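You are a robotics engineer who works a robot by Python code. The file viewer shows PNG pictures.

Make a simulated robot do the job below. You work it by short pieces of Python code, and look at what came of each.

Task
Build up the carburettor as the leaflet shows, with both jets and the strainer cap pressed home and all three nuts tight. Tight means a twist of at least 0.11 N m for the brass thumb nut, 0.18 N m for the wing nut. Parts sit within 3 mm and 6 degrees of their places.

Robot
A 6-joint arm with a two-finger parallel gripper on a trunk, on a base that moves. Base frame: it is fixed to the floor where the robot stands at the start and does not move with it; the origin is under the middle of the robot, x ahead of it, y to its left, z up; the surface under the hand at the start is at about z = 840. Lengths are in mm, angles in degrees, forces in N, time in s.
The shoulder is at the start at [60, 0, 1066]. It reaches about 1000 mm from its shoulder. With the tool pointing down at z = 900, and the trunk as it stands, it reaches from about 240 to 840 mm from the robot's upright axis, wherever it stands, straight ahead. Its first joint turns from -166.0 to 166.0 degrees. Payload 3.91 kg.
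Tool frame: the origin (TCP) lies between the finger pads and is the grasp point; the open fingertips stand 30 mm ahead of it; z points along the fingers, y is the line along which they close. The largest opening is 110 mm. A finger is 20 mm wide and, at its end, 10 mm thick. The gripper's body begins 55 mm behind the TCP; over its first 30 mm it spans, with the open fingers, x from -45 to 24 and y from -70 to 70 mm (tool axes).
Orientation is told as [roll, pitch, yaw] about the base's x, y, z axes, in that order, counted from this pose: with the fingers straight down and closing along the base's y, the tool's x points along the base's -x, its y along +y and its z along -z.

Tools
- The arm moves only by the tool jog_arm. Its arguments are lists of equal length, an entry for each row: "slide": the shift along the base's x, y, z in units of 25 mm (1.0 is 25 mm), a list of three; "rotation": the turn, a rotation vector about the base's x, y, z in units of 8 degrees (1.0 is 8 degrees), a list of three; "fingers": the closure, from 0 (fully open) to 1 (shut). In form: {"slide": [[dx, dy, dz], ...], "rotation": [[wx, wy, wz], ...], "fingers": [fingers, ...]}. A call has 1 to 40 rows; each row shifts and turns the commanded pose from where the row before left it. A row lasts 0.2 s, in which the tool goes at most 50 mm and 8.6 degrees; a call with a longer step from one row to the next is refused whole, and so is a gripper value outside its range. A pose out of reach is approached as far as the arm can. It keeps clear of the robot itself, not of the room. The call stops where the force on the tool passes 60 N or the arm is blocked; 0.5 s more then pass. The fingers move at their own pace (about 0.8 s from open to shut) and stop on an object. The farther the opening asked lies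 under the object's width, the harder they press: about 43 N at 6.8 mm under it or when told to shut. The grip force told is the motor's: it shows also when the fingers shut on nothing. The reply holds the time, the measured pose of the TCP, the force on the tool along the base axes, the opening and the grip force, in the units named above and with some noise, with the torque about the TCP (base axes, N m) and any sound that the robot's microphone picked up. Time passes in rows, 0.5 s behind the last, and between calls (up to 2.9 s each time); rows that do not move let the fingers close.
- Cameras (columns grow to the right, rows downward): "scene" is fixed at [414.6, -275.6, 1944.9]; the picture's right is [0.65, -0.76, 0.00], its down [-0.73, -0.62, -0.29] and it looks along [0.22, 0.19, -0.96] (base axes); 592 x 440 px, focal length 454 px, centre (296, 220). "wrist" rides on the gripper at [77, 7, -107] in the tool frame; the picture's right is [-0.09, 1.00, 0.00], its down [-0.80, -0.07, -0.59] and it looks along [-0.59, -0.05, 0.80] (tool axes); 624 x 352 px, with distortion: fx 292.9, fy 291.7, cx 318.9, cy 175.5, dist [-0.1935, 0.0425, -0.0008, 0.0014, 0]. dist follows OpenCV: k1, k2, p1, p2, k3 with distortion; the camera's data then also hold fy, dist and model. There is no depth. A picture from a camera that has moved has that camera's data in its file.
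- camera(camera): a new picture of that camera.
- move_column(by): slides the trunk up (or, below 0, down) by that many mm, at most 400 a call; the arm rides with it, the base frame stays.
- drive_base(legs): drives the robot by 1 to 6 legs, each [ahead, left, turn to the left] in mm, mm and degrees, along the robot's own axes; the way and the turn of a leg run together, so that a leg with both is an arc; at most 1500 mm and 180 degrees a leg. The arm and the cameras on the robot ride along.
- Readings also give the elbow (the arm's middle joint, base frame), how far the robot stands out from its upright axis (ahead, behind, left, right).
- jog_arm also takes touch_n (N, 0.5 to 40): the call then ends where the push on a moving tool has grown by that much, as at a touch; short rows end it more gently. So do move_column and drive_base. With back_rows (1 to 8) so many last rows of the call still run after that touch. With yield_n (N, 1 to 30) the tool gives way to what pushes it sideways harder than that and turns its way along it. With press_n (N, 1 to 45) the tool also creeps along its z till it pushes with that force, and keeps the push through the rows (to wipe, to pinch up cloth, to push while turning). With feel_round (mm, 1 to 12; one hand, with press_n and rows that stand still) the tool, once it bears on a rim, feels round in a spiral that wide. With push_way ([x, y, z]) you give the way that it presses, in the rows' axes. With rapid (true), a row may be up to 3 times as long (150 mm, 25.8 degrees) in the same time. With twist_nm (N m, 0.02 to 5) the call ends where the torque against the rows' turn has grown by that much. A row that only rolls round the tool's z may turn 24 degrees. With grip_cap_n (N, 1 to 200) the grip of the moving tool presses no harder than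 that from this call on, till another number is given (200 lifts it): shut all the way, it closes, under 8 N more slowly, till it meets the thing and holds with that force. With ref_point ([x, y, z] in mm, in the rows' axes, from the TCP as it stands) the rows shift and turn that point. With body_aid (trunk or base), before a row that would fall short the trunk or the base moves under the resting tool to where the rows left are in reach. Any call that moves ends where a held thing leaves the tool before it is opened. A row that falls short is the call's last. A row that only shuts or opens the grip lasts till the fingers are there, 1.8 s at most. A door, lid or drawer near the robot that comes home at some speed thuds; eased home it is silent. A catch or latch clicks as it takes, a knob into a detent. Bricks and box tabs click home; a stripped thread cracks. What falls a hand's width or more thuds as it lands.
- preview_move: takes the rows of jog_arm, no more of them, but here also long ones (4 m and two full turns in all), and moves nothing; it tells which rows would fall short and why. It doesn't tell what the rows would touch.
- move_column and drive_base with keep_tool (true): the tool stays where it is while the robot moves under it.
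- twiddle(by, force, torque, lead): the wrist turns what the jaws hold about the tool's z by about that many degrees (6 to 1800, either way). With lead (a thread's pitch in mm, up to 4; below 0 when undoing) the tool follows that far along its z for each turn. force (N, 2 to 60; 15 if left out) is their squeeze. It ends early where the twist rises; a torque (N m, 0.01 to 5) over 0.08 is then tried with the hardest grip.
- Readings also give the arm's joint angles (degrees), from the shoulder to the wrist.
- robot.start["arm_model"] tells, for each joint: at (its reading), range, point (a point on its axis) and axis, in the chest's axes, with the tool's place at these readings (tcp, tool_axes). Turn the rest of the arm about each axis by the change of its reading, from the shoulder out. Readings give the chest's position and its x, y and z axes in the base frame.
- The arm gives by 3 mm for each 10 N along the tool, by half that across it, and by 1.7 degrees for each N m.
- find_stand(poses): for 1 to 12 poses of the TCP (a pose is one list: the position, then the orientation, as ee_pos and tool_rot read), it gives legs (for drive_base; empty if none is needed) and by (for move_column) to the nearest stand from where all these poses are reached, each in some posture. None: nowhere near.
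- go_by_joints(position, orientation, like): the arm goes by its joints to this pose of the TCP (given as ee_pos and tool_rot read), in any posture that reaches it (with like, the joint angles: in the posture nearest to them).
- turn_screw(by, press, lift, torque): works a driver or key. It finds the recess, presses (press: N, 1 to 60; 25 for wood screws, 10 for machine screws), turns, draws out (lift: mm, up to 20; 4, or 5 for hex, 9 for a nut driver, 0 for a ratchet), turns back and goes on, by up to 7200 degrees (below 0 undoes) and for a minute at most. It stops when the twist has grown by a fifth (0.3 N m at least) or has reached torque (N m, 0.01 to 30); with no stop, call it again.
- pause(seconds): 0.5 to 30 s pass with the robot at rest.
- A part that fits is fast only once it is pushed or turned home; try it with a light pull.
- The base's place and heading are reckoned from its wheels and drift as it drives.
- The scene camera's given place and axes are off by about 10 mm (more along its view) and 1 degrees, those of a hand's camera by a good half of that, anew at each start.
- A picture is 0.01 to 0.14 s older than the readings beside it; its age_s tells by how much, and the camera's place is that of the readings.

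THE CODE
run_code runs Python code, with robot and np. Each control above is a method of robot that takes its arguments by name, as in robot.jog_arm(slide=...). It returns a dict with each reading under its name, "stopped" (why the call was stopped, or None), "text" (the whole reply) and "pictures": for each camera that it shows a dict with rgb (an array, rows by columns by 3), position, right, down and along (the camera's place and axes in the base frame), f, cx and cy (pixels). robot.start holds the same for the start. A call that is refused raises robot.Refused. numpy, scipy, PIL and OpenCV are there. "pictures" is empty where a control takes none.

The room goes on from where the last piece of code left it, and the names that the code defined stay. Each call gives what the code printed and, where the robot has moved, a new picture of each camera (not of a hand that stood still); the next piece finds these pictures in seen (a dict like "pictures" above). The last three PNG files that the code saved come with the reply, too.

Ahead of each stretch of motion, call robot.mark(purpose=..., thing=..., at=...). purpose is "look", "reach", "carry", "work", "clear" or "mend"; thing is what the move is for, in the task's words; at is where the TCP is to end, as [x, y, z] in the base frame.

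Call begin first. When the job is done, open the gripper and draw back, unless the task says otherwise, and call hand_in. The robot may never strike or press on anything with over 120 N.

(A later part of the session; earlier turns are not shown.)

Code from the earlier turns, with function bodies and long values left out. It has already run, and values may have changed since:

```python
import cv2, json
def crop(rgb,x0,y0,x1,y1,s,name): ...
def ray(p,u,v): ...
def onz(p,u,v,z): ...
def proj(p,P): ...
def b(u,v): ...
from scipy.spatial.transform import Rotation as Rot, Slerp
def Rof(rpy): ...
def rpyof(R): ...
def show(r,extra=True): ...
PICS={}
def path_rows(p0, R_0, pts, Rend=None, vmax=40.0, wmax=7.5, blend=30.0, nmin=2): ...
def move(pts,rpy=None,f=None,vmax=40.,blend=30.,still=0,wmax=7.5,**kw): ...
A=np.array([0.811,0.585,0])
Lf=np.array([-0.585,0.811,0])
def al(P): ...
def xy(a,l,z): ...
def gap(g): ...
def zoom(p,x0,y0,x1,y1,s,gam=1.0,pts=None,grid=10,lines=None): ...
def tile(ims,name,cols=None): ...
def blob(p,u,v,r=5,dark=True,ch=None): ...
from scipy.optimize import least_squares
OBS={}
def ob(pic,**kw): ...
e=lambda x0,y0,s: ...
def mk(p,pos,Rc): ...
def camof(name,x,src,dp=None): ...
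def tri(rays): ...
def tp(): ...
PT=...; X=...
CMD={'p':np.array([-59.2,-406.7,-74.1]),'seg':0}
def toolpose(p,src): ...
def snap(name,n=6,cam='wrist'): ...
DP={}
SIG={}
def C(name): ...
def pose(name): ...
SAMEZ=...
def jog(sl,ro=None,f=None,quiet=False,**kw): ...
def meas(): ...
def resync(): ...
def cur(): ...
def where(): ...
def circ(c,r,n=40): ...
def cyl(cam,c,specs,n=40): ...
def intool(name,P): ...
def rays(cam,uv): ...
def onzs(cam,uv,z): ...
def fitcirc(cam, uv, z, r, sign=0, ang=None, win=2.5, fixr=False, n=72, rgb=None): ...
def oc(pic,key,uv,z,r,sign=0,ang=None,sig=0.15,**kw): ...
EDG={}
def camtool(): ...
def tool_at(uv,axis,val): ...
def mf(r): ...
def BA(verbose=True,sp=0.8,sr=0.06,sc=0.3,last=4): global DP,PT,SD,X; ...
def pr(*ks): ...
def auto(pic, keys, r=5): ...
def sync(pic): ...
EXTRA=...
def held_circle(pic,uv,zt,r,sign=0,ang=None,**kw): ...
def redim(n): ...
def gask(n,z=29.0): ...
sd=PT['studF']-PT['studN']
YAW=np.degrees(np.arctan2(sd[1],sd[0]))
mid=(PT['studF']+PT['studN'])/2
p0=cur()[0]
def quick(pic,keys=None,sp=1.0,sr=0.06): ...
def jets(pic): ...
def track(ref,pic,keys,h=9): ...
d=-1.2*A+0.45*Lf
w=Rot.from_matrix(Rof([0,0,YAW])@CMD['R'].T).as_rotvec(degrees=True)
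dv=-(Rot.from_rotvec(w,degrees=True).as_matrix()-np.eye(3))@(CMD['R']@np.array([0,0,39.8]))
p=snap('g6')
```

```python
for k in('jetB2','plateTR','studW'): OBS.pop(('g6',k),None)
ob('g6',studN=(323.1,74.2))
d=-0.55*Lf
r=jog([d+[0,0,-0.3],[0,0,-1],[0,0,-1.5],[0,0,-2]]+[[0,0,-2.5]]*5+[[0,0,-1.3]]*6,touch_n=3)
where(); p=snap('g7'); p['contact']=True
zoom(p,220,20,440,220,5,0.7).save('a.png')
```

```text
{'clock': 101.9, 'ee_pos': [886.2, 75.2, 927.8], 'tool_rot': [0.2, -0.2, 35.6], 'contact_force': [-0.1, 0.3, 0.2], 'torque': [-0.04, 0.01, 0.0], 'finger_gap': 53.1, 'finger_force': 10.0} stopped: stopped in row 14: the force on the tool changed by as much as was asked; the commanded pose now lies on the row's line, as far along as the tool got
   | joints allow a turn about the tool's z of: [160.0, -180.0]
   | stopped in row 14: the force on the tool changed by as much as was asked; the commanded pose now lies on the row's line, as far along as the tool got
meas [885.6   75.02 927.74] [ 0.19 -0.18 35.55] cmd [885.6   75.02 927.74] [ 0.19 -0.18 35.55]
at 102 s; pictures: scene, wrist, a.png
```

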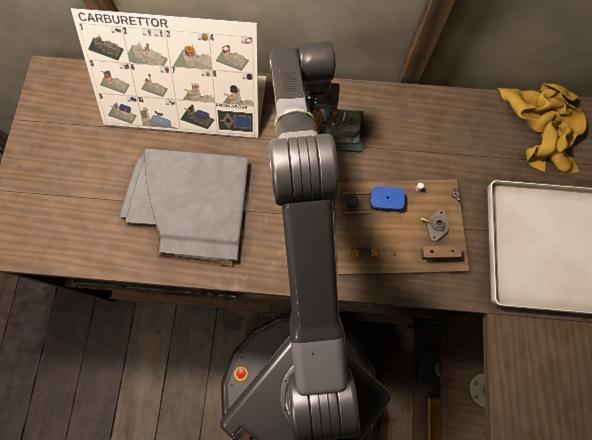

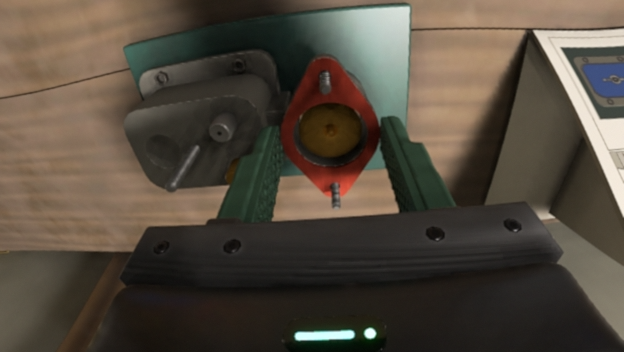

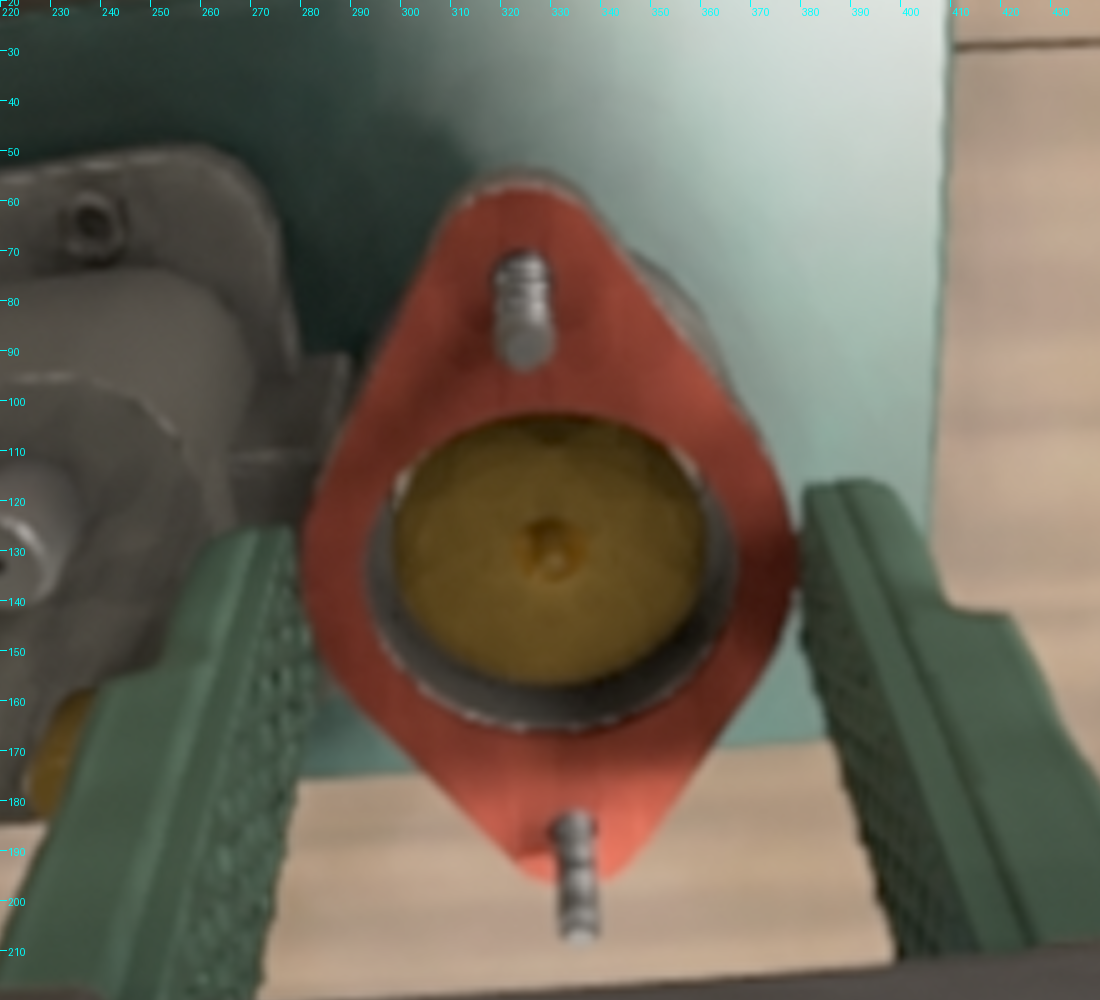

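```python
robot.mark(purpose='clear',thing='gasket',at=[885.5,75,970])
r=jog([[0,0,0]],f=gap(62),quiet=True)
r=move([[885.5,75,968]],[0,0,YAW],vmax=20,quiet=True)
p=snap('g8'); jets('g8') ; where(); resync()
lc=(PT['lidN']+PT['lidF'])/2; ld=PT['lidF']-PT['lidN']; LY=np.degrees(np.arctan2(ld[1],ld[0])); print(lc,LY)
robot.mark(purpose='reach',thing='lid',at=[lc[0],lc[1],900])
r=move([[885,45,992],[lc[0],lc[1],975],[lc[0],lc[1],945]],[0,0,LY],f=gap(44),blend=40)
where(); p=snap('l1')
tile([zoom(PICS['g8'],220,20,440,200,4,0.7),zoom(p,220,20,440,200,4,0.7)],'a.png')
tile([zoom(PICS['jb1'],280,130,380,230,7,0.7),zoom(PICS['jets5'],330,120,430,220,7,0.7),zoom(PICS['tray1'],180,0,280,100,7,0.6),zoom(PICS['jets1'],320,100,420,200,7,0.7)],'b.png',2)
```

```text
meas [884.64  74.23 967.41] [ 0.18 -0.14 35.52] cmd [885.5  75.  968. ] [ 0.    0.   35.61]
[ 876.88 -339.29  858.51] 20.747003243744608
{'clock': 107.2, 'ee_pos': [878.6, -340.9, 944.1], 'tool_rot': [-0.2, 0.0, 21.2], 'contact_force': [-0.1, 0.7, 0.9], 'torque': [0.02, 0.0, -0.02], 'finger_gap': 44.0, 'finger_force': 0.0} stopped: None
   | joints allow a turn about the tool's z of: [180.0, -160.0]
meas [ 879.1  -340.79  944.4 ] [-0.22 -0.02 21.15] cmd [ 876.88 -339.29  945.  ] [ 0.    0.   20.75]
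at 107 s; pictures: scene, wrist, a.png, b.png
```

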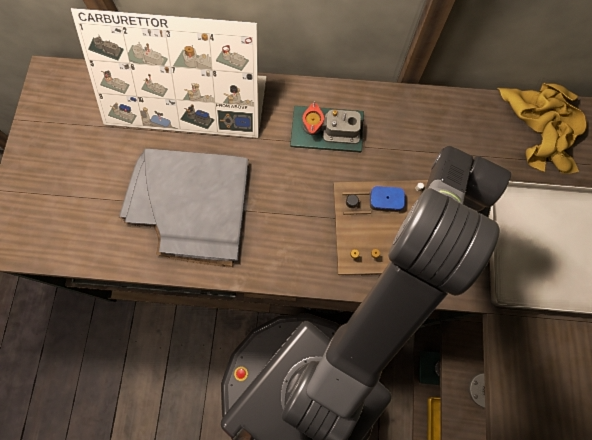

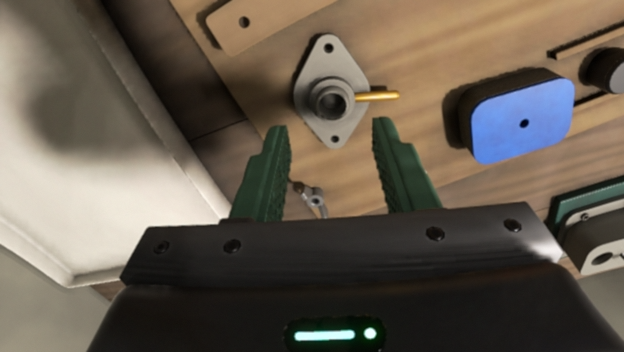

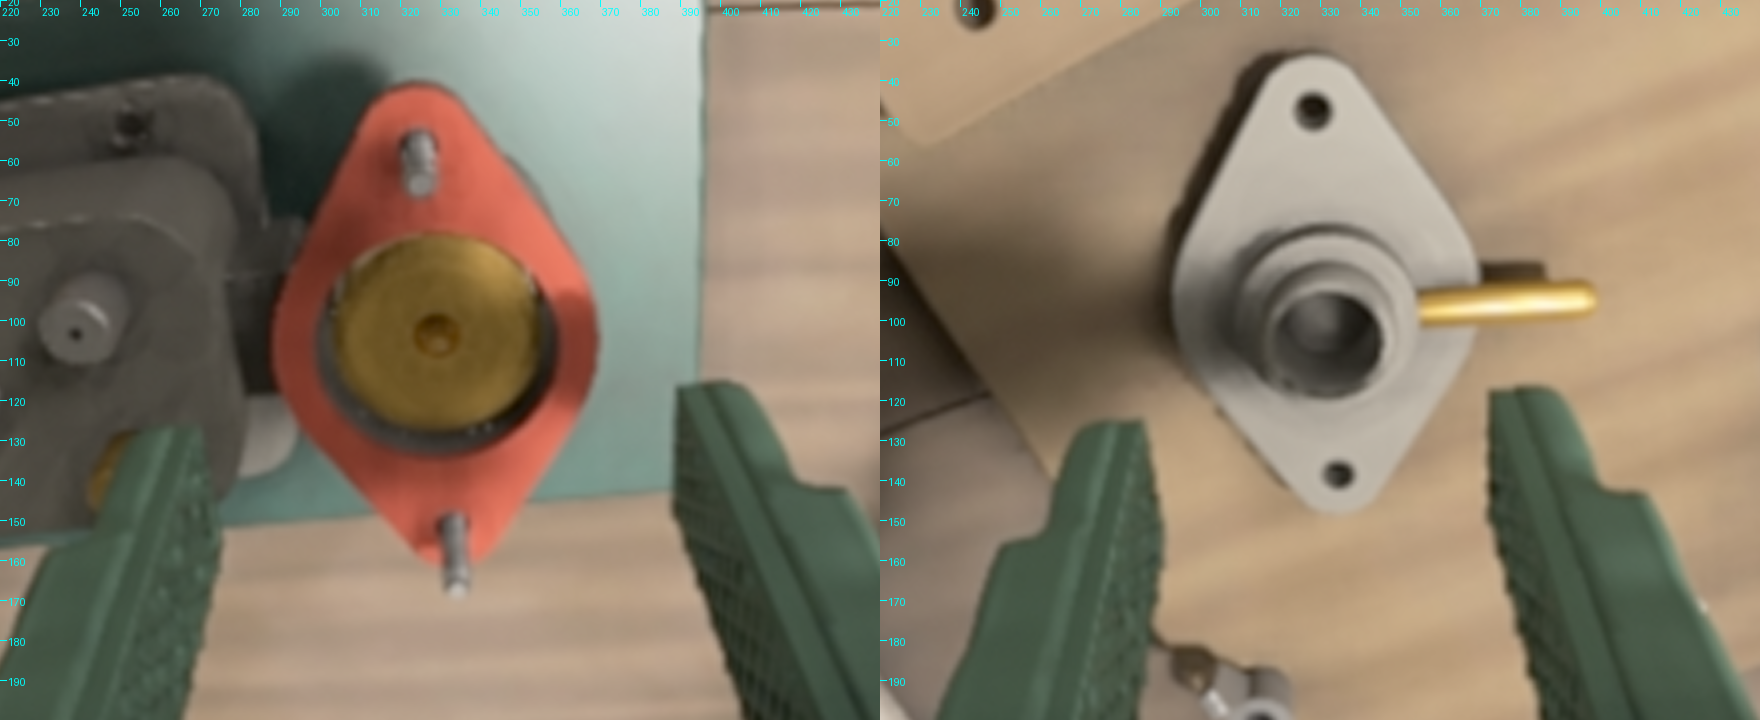

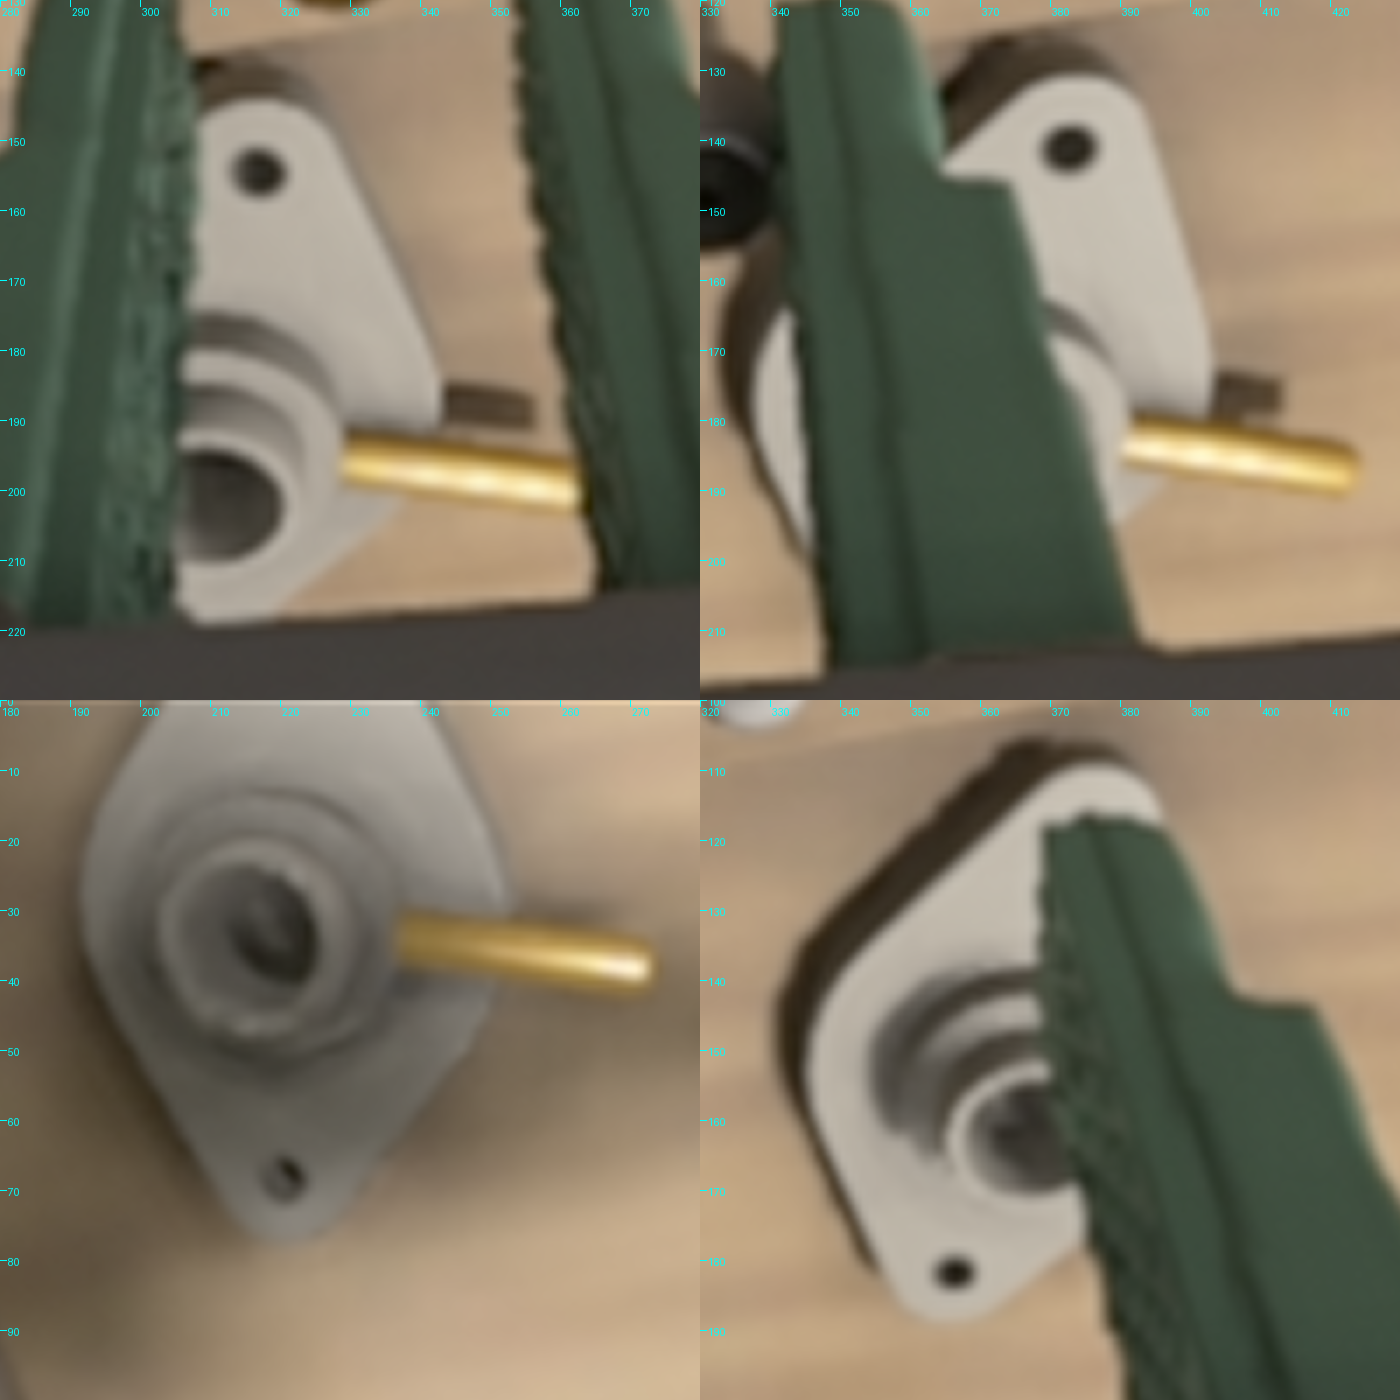

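```python
l1=PICS['l1']; g8=PICS['g8']
OBS.pop(('g8','jetB2'),None); ob('g8',studN=(325,65.3),studF=(334.2,166.3))
oc('l1','lidN',(328.3,47.5),858,3,1); oc('l1','lidF',(334.7,138.3),858,3,1); oc('l1','blockS',(244,22),878,3,1,sig=.25)
for n,k in (('jb1','lidN'),('jets5','lidN'),('jets1','lidF'),('jets2','lidF')): oc(n,k,OBS[(n,k)],858,3,1,sig=.2)
oc('l1','spig',(332.3,106),878,8,1,ang=[(200,80)],sig=.25); oc('jb1','spig',(310.5,202),878,8,1,ang=[(270,100)],sig=.4,fixr=True); oc('tray1','spig',(215.3,34.3),878,8,0,ang=[(280,80)],sig=.5,fixr=True)
ob('l1',cover=blob(l1,524,123,8),wing=blob(l1,316,200,4))
SAMEZ.append((('lidN','lidF'),0.2))
EXTRA.append(lambda P,PO:((P['lidN']+P['lidF'])/2-P['spig'])[:2]/0.2)
BA(last=1); pr('lidN','lidF','spig','wing','cover')
lc=(PT['lidN']+PT['lidF'])/2
sp=[(10,PT['spig'][2]-lc[2]),(8,PT['spig'][2]-lc[2]),(10,10),(15,10),(15,0)]
ld=PT['lidF']-PT['lidN']; ld/=np.linalg.norm(ld); ln=np.array([-ld[1],ld[0],0])
def pipe(cam): return [proj(cam,[lc+ln*s+[0,0,5] for s in np.linspace(15,45,16)])]
tile([zoom(PICS[n],*bx,7,0.7,lines=cyl(C(n),lc,sp)+pipe(C(n))) for n,bx in (('l1',(300,60,400,140)),('jb1',(280,150,380,230)),('tray1',(180,0,280,80)),('jets1',(320,115,420,195)))],'a.png',2)
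```

```text
l1 lidN [328.17  47.88] r 3.06 [ 845.36 -351.17  858.  ]
l1 lidF [334.53 138.69] r 2.94 [ 909.48 -327.12  858.  ]
l1 blockS [243.59  21.84] r 3.18 [ 838.88 -403.63  878.  ]
jb1 lidN [316.89 154.66] r 2.97 [ 845.43 -351.16  858.  ]
jets5 lidN [382.74 141.26] r 2.99 [ 845.33 -350.97  858.  ]
jets1 lidF [356.35 181.87] r 2.69 [ 909.15 -327.09  858.  ]
jets2 lidF [361.07 206.95] r 2.75 [ 909.21 -327.03  858.  ]
l1 spig [332.33 105.65] r 8.64 [ 875.96 -339.65  878.  ]
jb1 spig [310.12 202.38] r 8 [ 874.19 -340.12  878.  ]
tray1 spig [216.01  33.85] r 8 [ 875.18 -337.93  878.  ]
cost 123.7 mount [ 0.17 -4.32 -3.46  0.56  0.14  0.64] sd [0.39 0.29 0.45 0.09 0.12 0.08] scene [ 3.13 -0.93  4.31 -0.23  0.59  0.46 -0.57]
  body1 {'plateBR': [-1.3, 0.1], 'pin': [0.1, -1.0], 'boltR': [0.7, -1.1]}
  tray1 {'plateBR': [1.8, 0.5]}
  jets1 {'tBR': [0.9, -0.0]}
  b2 {'plateBR': [-0.7, 1.3]}
  b3 {'boltL': [0.0, 0.9]}
  c3 {'studW': [-0.1, 0.9]}
  f4 {'studF': [-0.2, 1.0]}
  g1 {'nut2': [1.2, 0.5], 'strainer': [0.1, 1.1], 'tBL': [-0.2, -0.9]}
  tips {11: [0.9, -0.2]}
   l1 dp [-0.14  0.05 -0.42 -0.01 -0.01  0.01] pose [ 878.96 -340.74  943.98]
lidN [ 845.08 -351.25  858.59] [0.38 0.33 0.77] [ 479.88 -779.23]
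lidF [ 908.84 -327.28  858.55] [0.49 0.39 0.77] [ 545.61 -797.09]
spig [ 876.91 -339.14  874.69] [0.45 0.36 0.83] [ 512.78 -788.04]
wing [ 970.92 -325.47  862.  ] [1.03 0.45 1.37] [ 597.02 -831.94]
cover [ 846.11 -201.99  875.96] [0.38 0.57 0.81] [ 568.03 -658.79]
at 107 s; pictures: a.png
```

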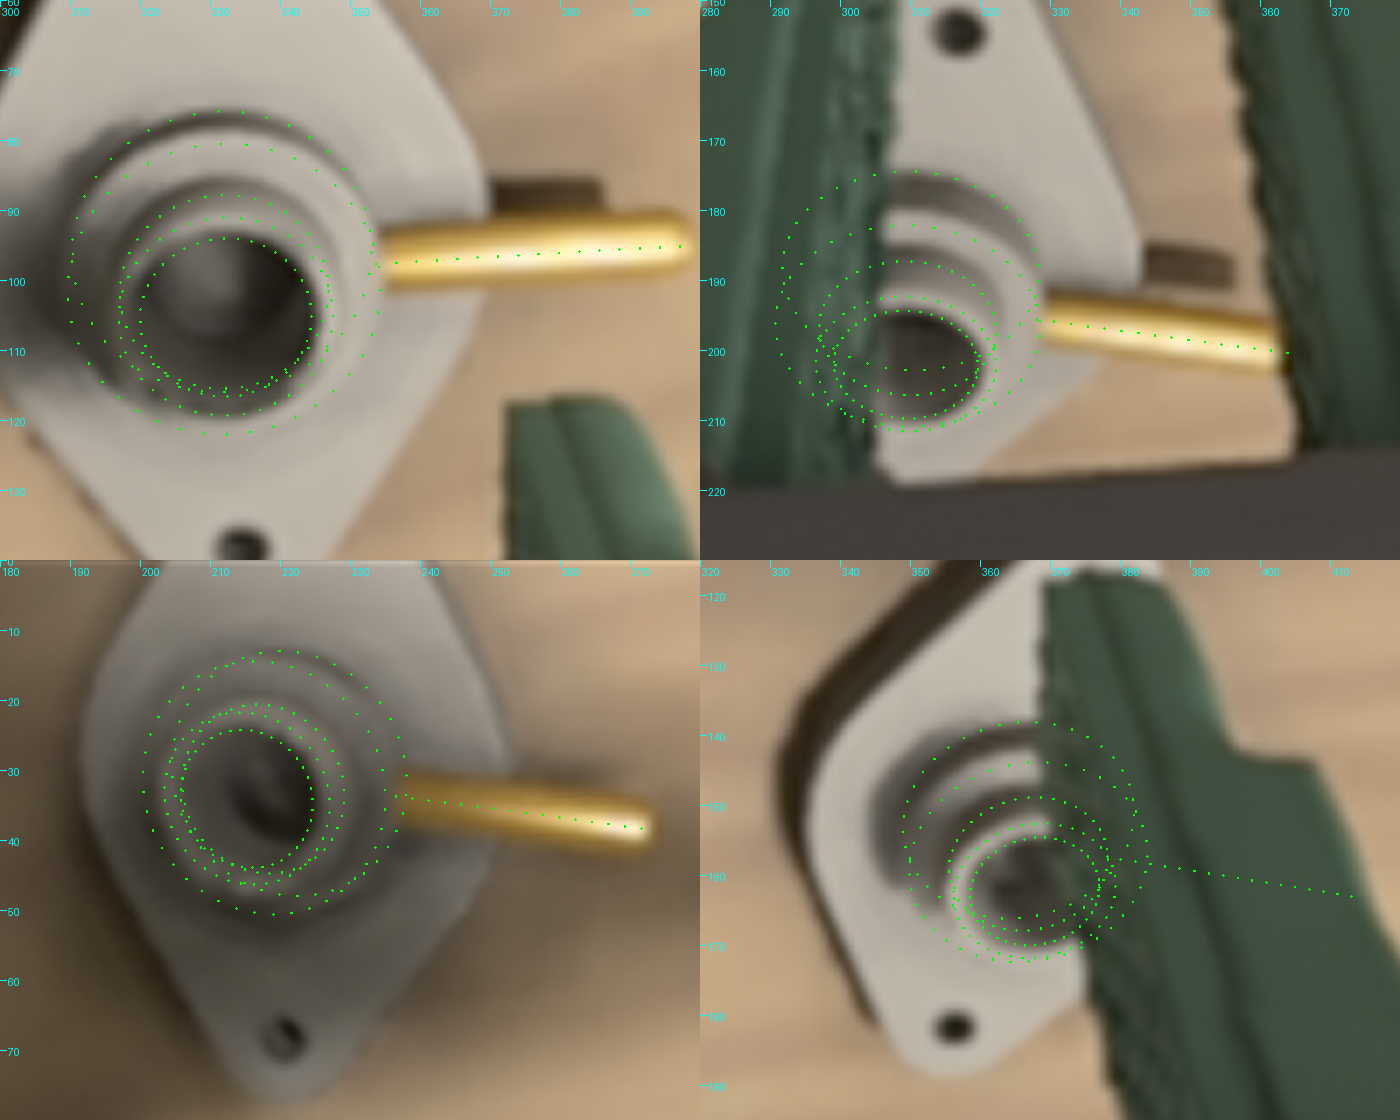

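```python
sync('l1'); CMD['R']=pose('l1')[1]
LY=np.degrees(np.arctan2(ld[1],ld[0]))
r=move([[lc[0]+0.3,lc[1],915],[lc[0]+0.3,lc[1],898.8]],[0,0,LY],f=gap(32),vmax=8,blend=5,touch_n=3)
where(); p=snap('l2')
for k in('lidN','lidF'): oc('l2',k,proj(C('l2'),PT[k])[0],858.6,3,1)
oc('l2','spig',proj(C('l2'),PT['spig'])[0],874.7,8.5,1,ang=[(200,80)],sig=.3)
quick('l2'); print(intool('l2',PT['spig']),intool('l2',PT['lidN']),intool('l2',PT['lidF']))
zoom(p,220,40,440,220,5,0.7,lines=EDG['l2']).save('a.png')
```

```text
{'clock': 110.2, 'ee_pos': [875.3, -336.1, 899.6], 'tool_rot': [-0.2, 0.2, 20.3], 'contact_force': [0.5, -0.1, 1.0], 'torque': [-0.01, -0.05, -0.05], 'finger_gap': 32.0, 'finger_force': 0.0} stopped: None
   | joints allow a turn about the tool's z of: [180.0, -160.0]
meas [ 875.36 -337.02  899.75] [-0.25  0.22 20.26] cmd [ 877.26 -339.26  898.8 ] [ 0.   0.  20.6]
l2 lidN [318.36  72.6 ] r 3.14 [ 845.98 -351.66  858.6 ]
l2 lidF [329.55 177.07] r 3.04 [ 909.83 -327.55  858.6 ]
l2 spig [328.34 142.58] r 8.16 [ 876.56 -337.94  874.7 ]
quick l2 [-0.78  0.33 -0.19  0.01  0.02 -0.03] [ 874.58 -336.69  899.56] {'lidN': [0.16, -0.06], 'lidF': [0.01, -0.11], 'spig': [-3.36, 1.31]}
[-1.45 -3.01 24.88] [32.55 -3.29 41.13] [-35.57  -2.85  40.87]
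at 110 s; pictures: scene, wrist, a.png
```

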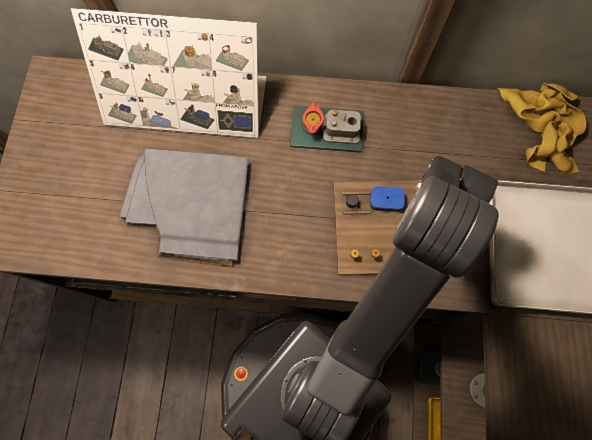

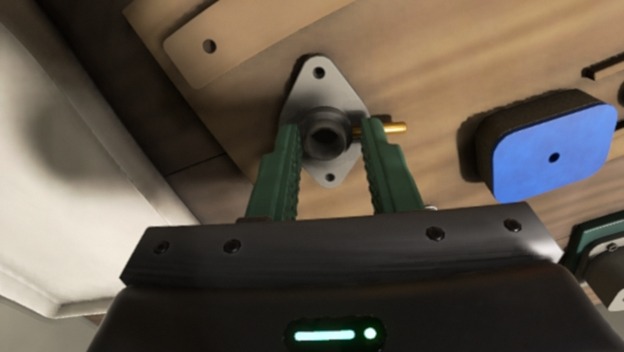

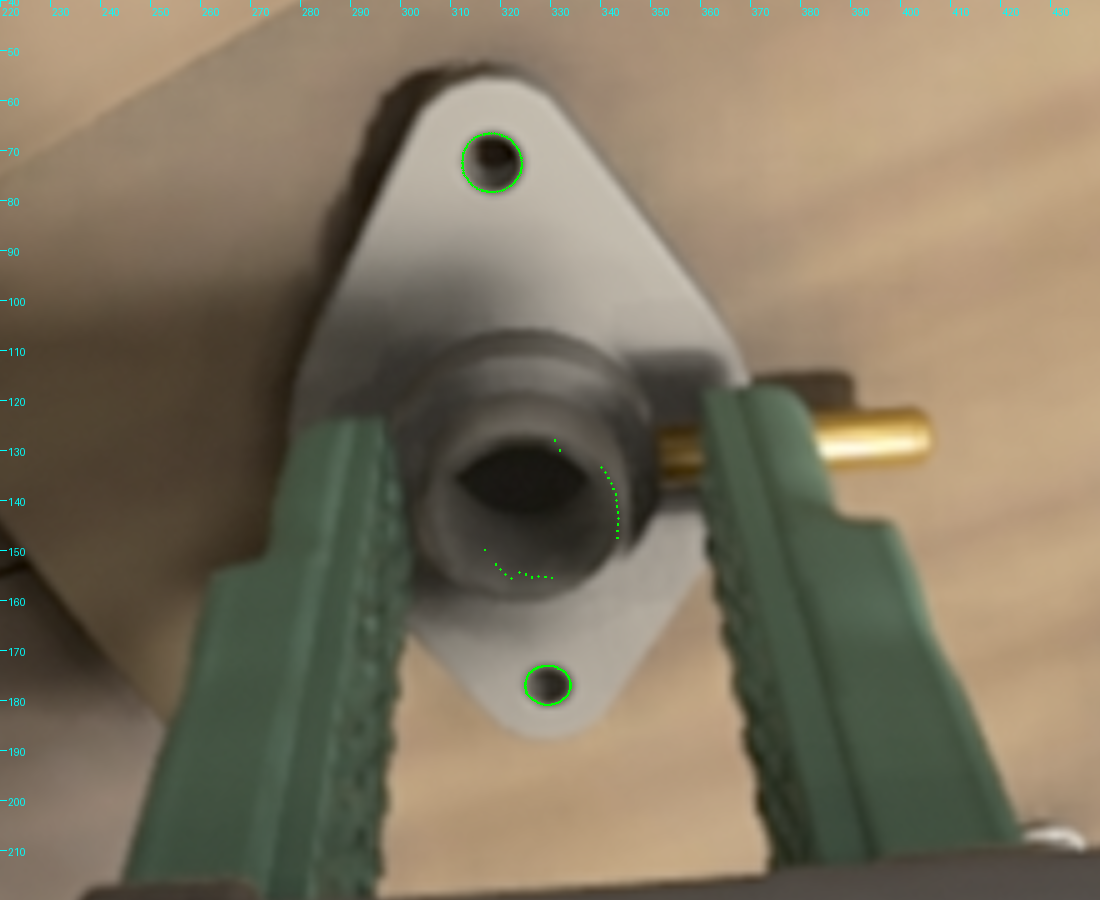

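```python
del OBS[('l2','spig')]
T,Rt=pose('l2'); sync('l2'); CMD['R']=Rt
d=Rt@np.array([-1.2,-2.4,0.8])
r=jog([d*0.6,d*0.4,[0,0,0]],f=[gap(32),gap(32),1],grip_cap_n=30)
p=snap('l3'); p['contact']=True
robot.mark(purpose='carry',thing='lid',at=[885.4,75.4,948])
r=jog([[0,0,2],[0,0,5],[0,0,10],[0,0,12],[0,0,8],[0,0,4]])
p=snap('l4'); where()
def lidh(n,z):
    a=held_circle(n,(324,73),z,3.1,1,win=4)[0]; b_=held_circle(n,(334,176),z,3.1,1,win=4)[0]; print('len',np.linalg.norm(a-b_),'mid',(a+b_)/2,'ang',np.degrees(np.arctan2(b_[1]-a[1],a[0]-b_[0]))); return a,b_
tile([zoom(PICS[n],250,40,420,200,5,0.7) for n in('l3','l4')],'a.png')
```

```text
{'clock': 112.1, 'ee_pos': [876.9, -339.1, 899.5], 'tool_rot': [0.0, 0.2, 20.3], 'contact_force': [0.8, -1.0, 0.1], 'torque': [-0.03, 0.0, -0.02], 'finger_gap': 22.1, 'finger_force': 25.0} stopped: None
   | joints allow a turn about the tool's z of: [180.0, -160.0]
{'clock': 113.8, 'ee_pos': [875.9, -341.3, 941.7], 'tool_rot': [0.0, 0.2, 20.3], 'contact_force': [0.0, 0.1, 0.1], 'torque': [0.03, -0.01, 0.01], 'finger_gap': 22.1, 'finger_force': 25.4} stopped: None
   | joints allow a turn about the tool's z of: [180.0, -160.0]
meas [ 876.14 -341.06  940.46] [ 0.02  0.21 20.26] cmd [ 876.53 -338.53  939.77] [-0.23  0.24 20.23]
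at 114 s; pictures: scene, wrist, a.png
```

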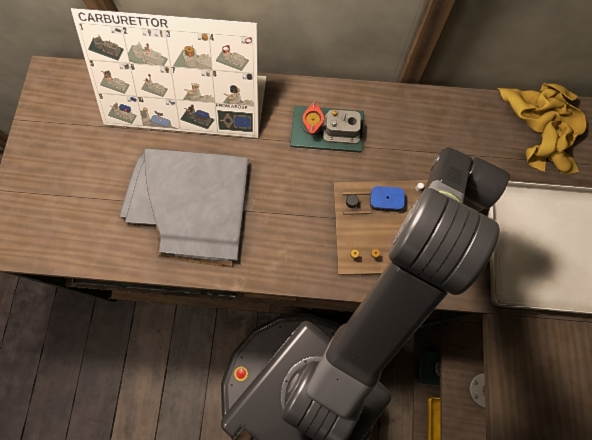

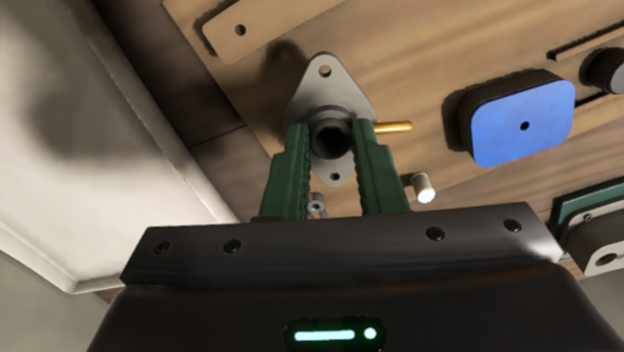

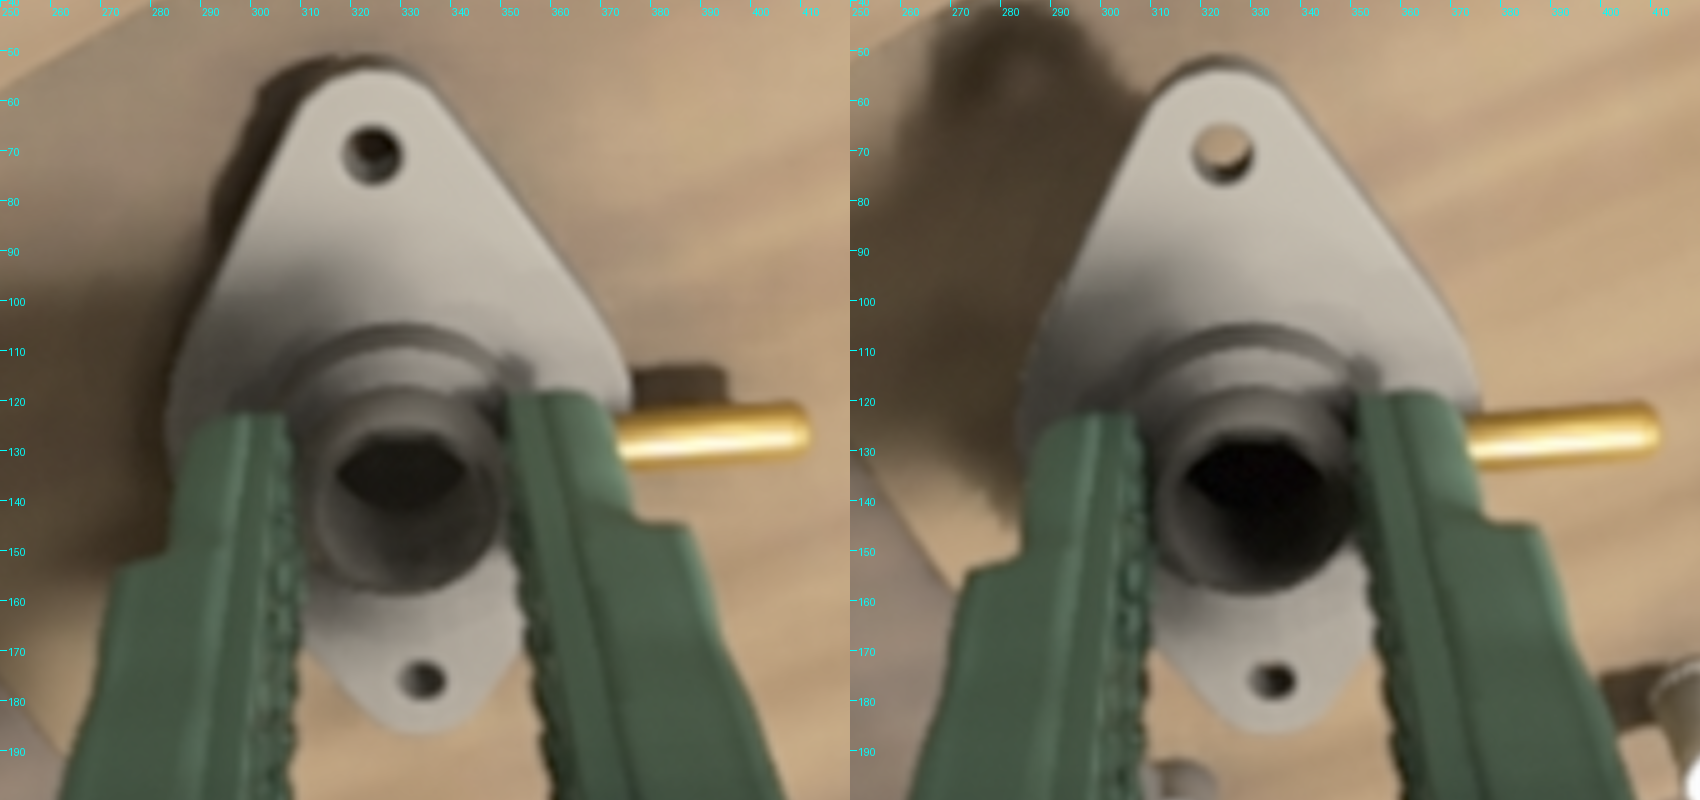

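```python
ha,hb=lidh('l3',40.3)
lang=np.degrees(np.arctan2(hb[1]-ha[1],ha[0]-hb[0]))
resync()
sd=PT['studF']-PT['studN']; YAW=np.degrees(np.arctan2(sd[1],sd[0])); mid=(PT['studF']+PT['studN'])/2
Rg=Rof([0,0,YAW-lang]); tg=mid-Rg@((ha+hb)/2); print(YAW,lang,tg)
p0=cur()[0]
r=move([p0+[3,40,60],[tg[0],tg[1]-1,1008],[tg[0],tg[1]-1,971]],[0,0,YAW-lang],blend=35,vmax=36)
where(); p=snap('l5'); jets('l5'); track('f4','l5',['boltR','boltL','plateBR','studW']); quick('l5')
for k in('studN','studF'): print(k,intool('l5',PT[k]))
ha,hb=lidh('l5',40.3)
zoom(p,150,20,440,220,5,0.7,pts=[v for (a,k),v in OBS.items() if a=='l5']).save('a.png')
```

```text
held l3 [33.24 -0.18 40.3 ] r 3.14
held l3 [-34.76   0.33  40.3 ] r 3.03
len 68.00608283803794 mid [-0.76  0.08 40.3 ] ang 0.43060526669715576
35.66370655017728 0.43060526669715576 [884.7   74.8  957.44]
{'clock': 117.9, 'ee_pos': [886.2, 75.5, 970.7], 'tool_rot': [-0.2, 0.0, 35.1], 'contact_force': [0.9, 0.4, -2.1], 'torque': [-0.01, 0.0, -0.02], 'finger_gap': 22.1, 'finger_force': 25.0} stopped: None
   | joints allow a turn about the tool's z of: [160.0, -180.0]
meas [885.86  75.61 969.02] [-0.15 -0.01 35.06] cmd [884.7  73.8 971. ] [ 0.    0.   35.23]
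boltR 0.95 [ 0.33 -0.83]
boltL 0.87 [-0.67 -0.17]
plateBR 0.99 [-0.17 -0.5 ]
studW 0.98 [ 0.   -1.67]
quick l5 [ 0.06  0.58  1.26 -0.    0.01 -0.  ] [885.92  76.19 970.28] {'jetS2': [-0.01, 0.11], 'jetB2': [0.01, 0.07], 'boltR': [-0.35, 0.05], 'boltL': [0.35, -0.61], 'plateBR': [0.31, -0.14], 'studW': [-0.15, 0.16]}
studN [34.96 -0.57 52.96]
studF [-32.87   0.14  53.32]
held l5 [33.34 -0.18 40.3 ] r 3.19
held l5 [-34.84   0.26  40.3 ] r 3.01
len 68.1829147126336 mid [-0.75  0.04 40.3 ] ang 0.36948101239954834
at 118 s; pictures: scene, wrist, a.png
```

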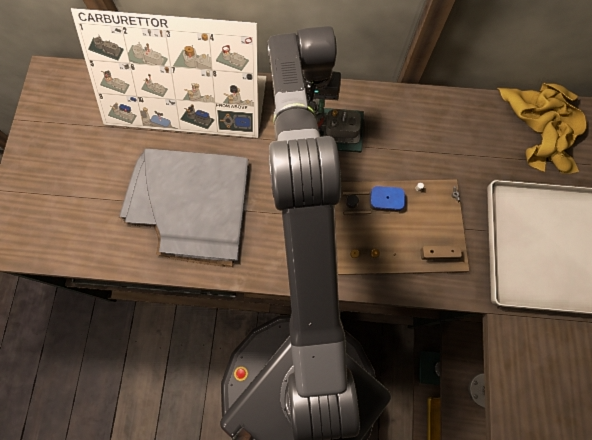

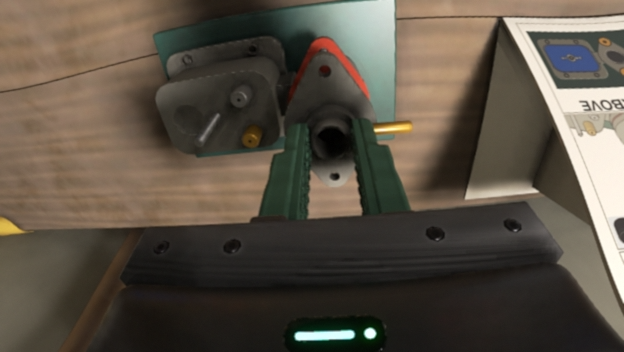

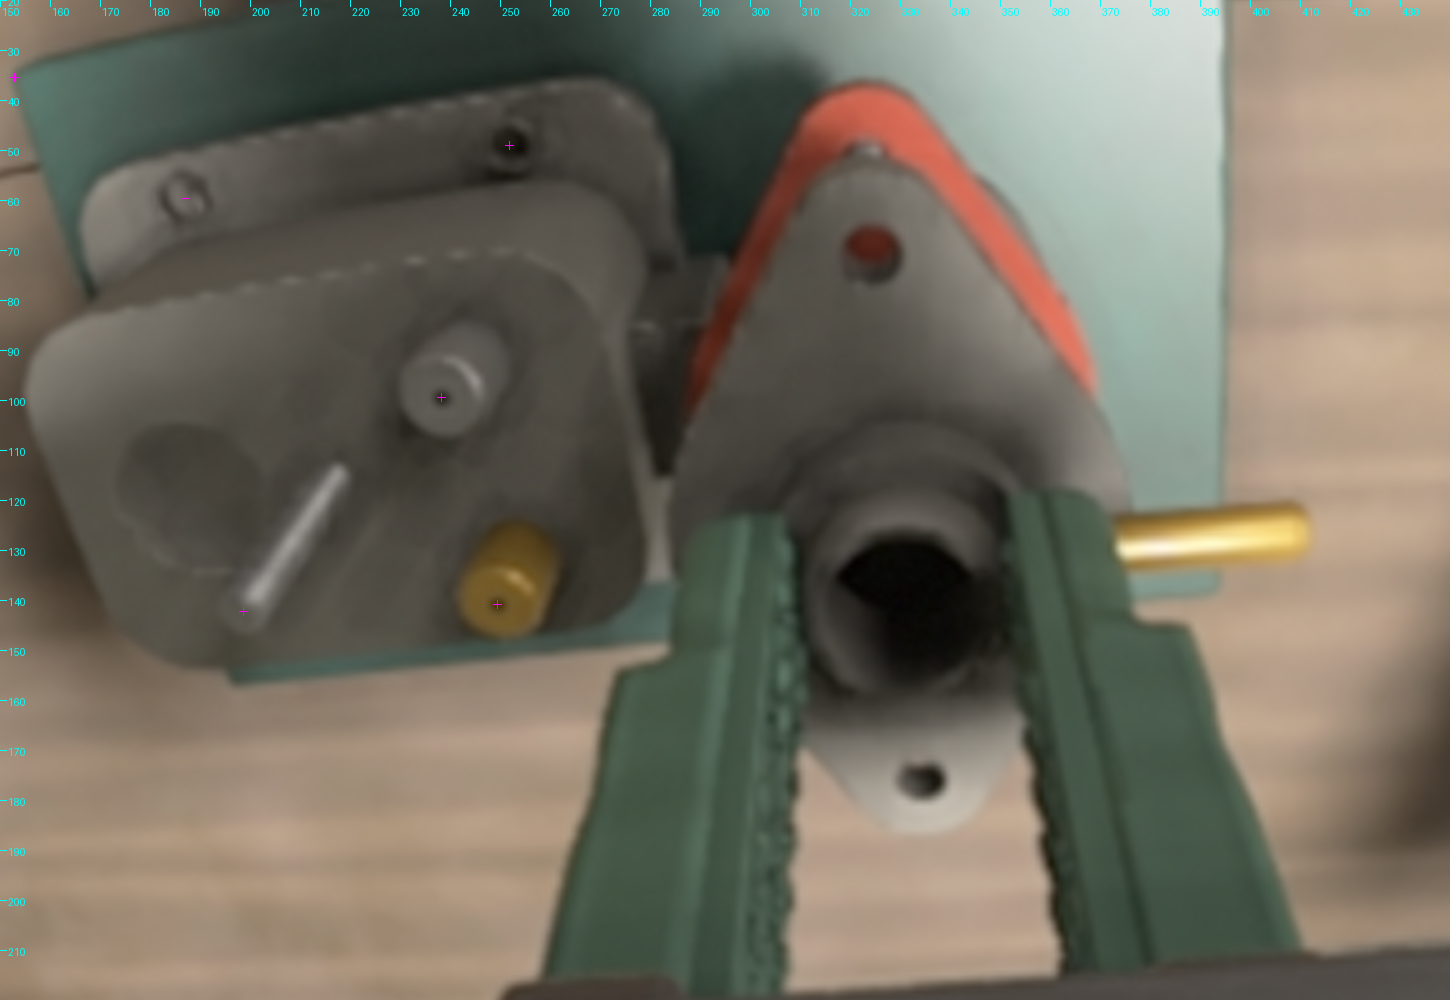

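```python
T,Rt=pose('l5'); sync('l5'); CMD['R']=Rt
d=Rt@np.array([1.7,-0.25,3.2])
r=jog([d*.6,d*.4],[[0,0,.12],[0,0,.08]])
p=snap('l6'); jets('l6'); track('l5','l6',['boltR','boltL','plateBR','studW']); quick('l6')
for k in('studN','studF'): print(k,intool('l6',PT[k]))
zoom(p,305,45,345,90,14,0.6,pts=proj(C('l6'),PT['studN'])).save('a.png')
```

```text
{'clock': 118.8, 'ee_pos': [885.7, 75.2, 967.6], 'tool_rot': [-0.3, -0.1, 35.5], 'contact_force': [-0.1, 0.7, -1.2], 'torque': [-0.02, -0.05, -0.03], 'finger_gap': 22.1, 'finger_force': 25.2} stopped: None
   | joints allow a turn about the tool's z of: [160.0, -180.0]
boltR 0.97 [0.17 0.33]
boltL 0.86 [0.5  0.83]
plateBR 1.0 [-0.5   0.67]
studW 0.98 [-0.33  0.  ]
quick l6 [-0.45  0.13  0.4  -0.01  0.01  0.  ] [884.98  74.6  967.49] {'jetS2': [0.09, 0.05], 'jetB2': [0.09, 0.1], 'boltR': [-0.25, -0.01], 'boltL': [-0.77, -0.48], 'plateBR': [0.5, -0.31], 'studW': [0.17, 0.13]}
studN [33.32  0.54 50.14]
studF [-34.51   0.73  50.57]
at 119 s; pictures: scene, wrist, a.png
```

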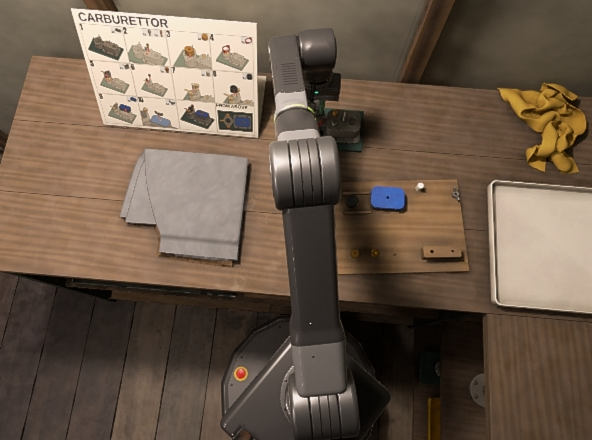

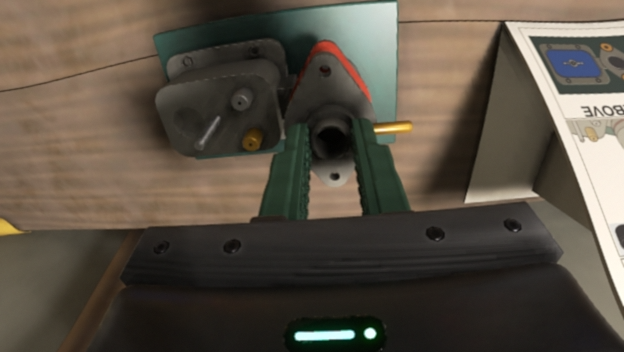

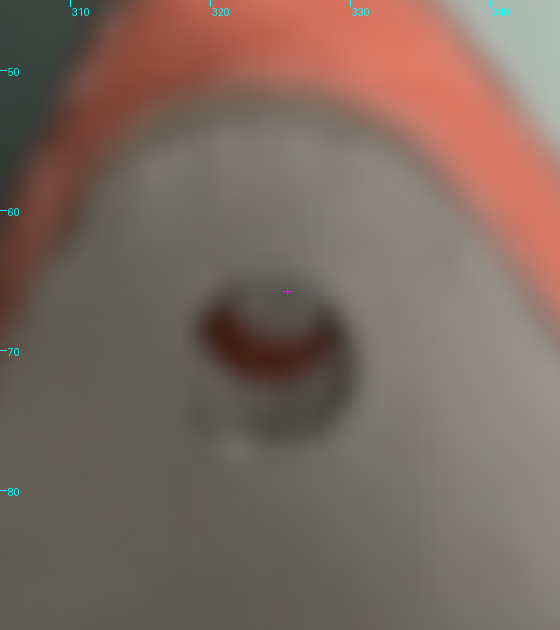

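```python
d=0.35*Lf
r=jog([d+[0,0,-0.8],[0,0,-1.2],[0,0,-1.5],[0,0,-2]]+[[0,0,-2.5]]*5+[[0,0,-1.3]]*7,touch_n=5)
where(); p=snap('l7'); p['contact']=True
zoom(p,220,20,440,220,5,0.7).save('a.png')
```

```text
{'clock': 122.1, 'ee_pos': [883.8, 74.4, 947.8], 'tool_rot': [-0.2, -0.1, 35.5], 'contact_force': [0.6, 1.0, 1.0], 'torque': [-0.03, 0.0, -0.03], 'finger_gap': 22.1, 'finger_force': 25.4} stopped: stopped in row 14: the force on the tool changed by as much as was asked; the commanded pose now lies on the row's line, as far along as the tool got
   | joints allow a turn about the tool's z of: [160.0, -180.0]
   | stopped in row 14: the force on the tool changed by as much as was asked; the commanded pose now lies on the row's line, as far along as the tool got
meas [884.34  74.38 947.32] [-0.24 -0.01 35.47] cmd [884.34  74.38 947.32] [-0.24 -0.01 35.47]
at 122 s; pictures: scene, wrist, a.png
```

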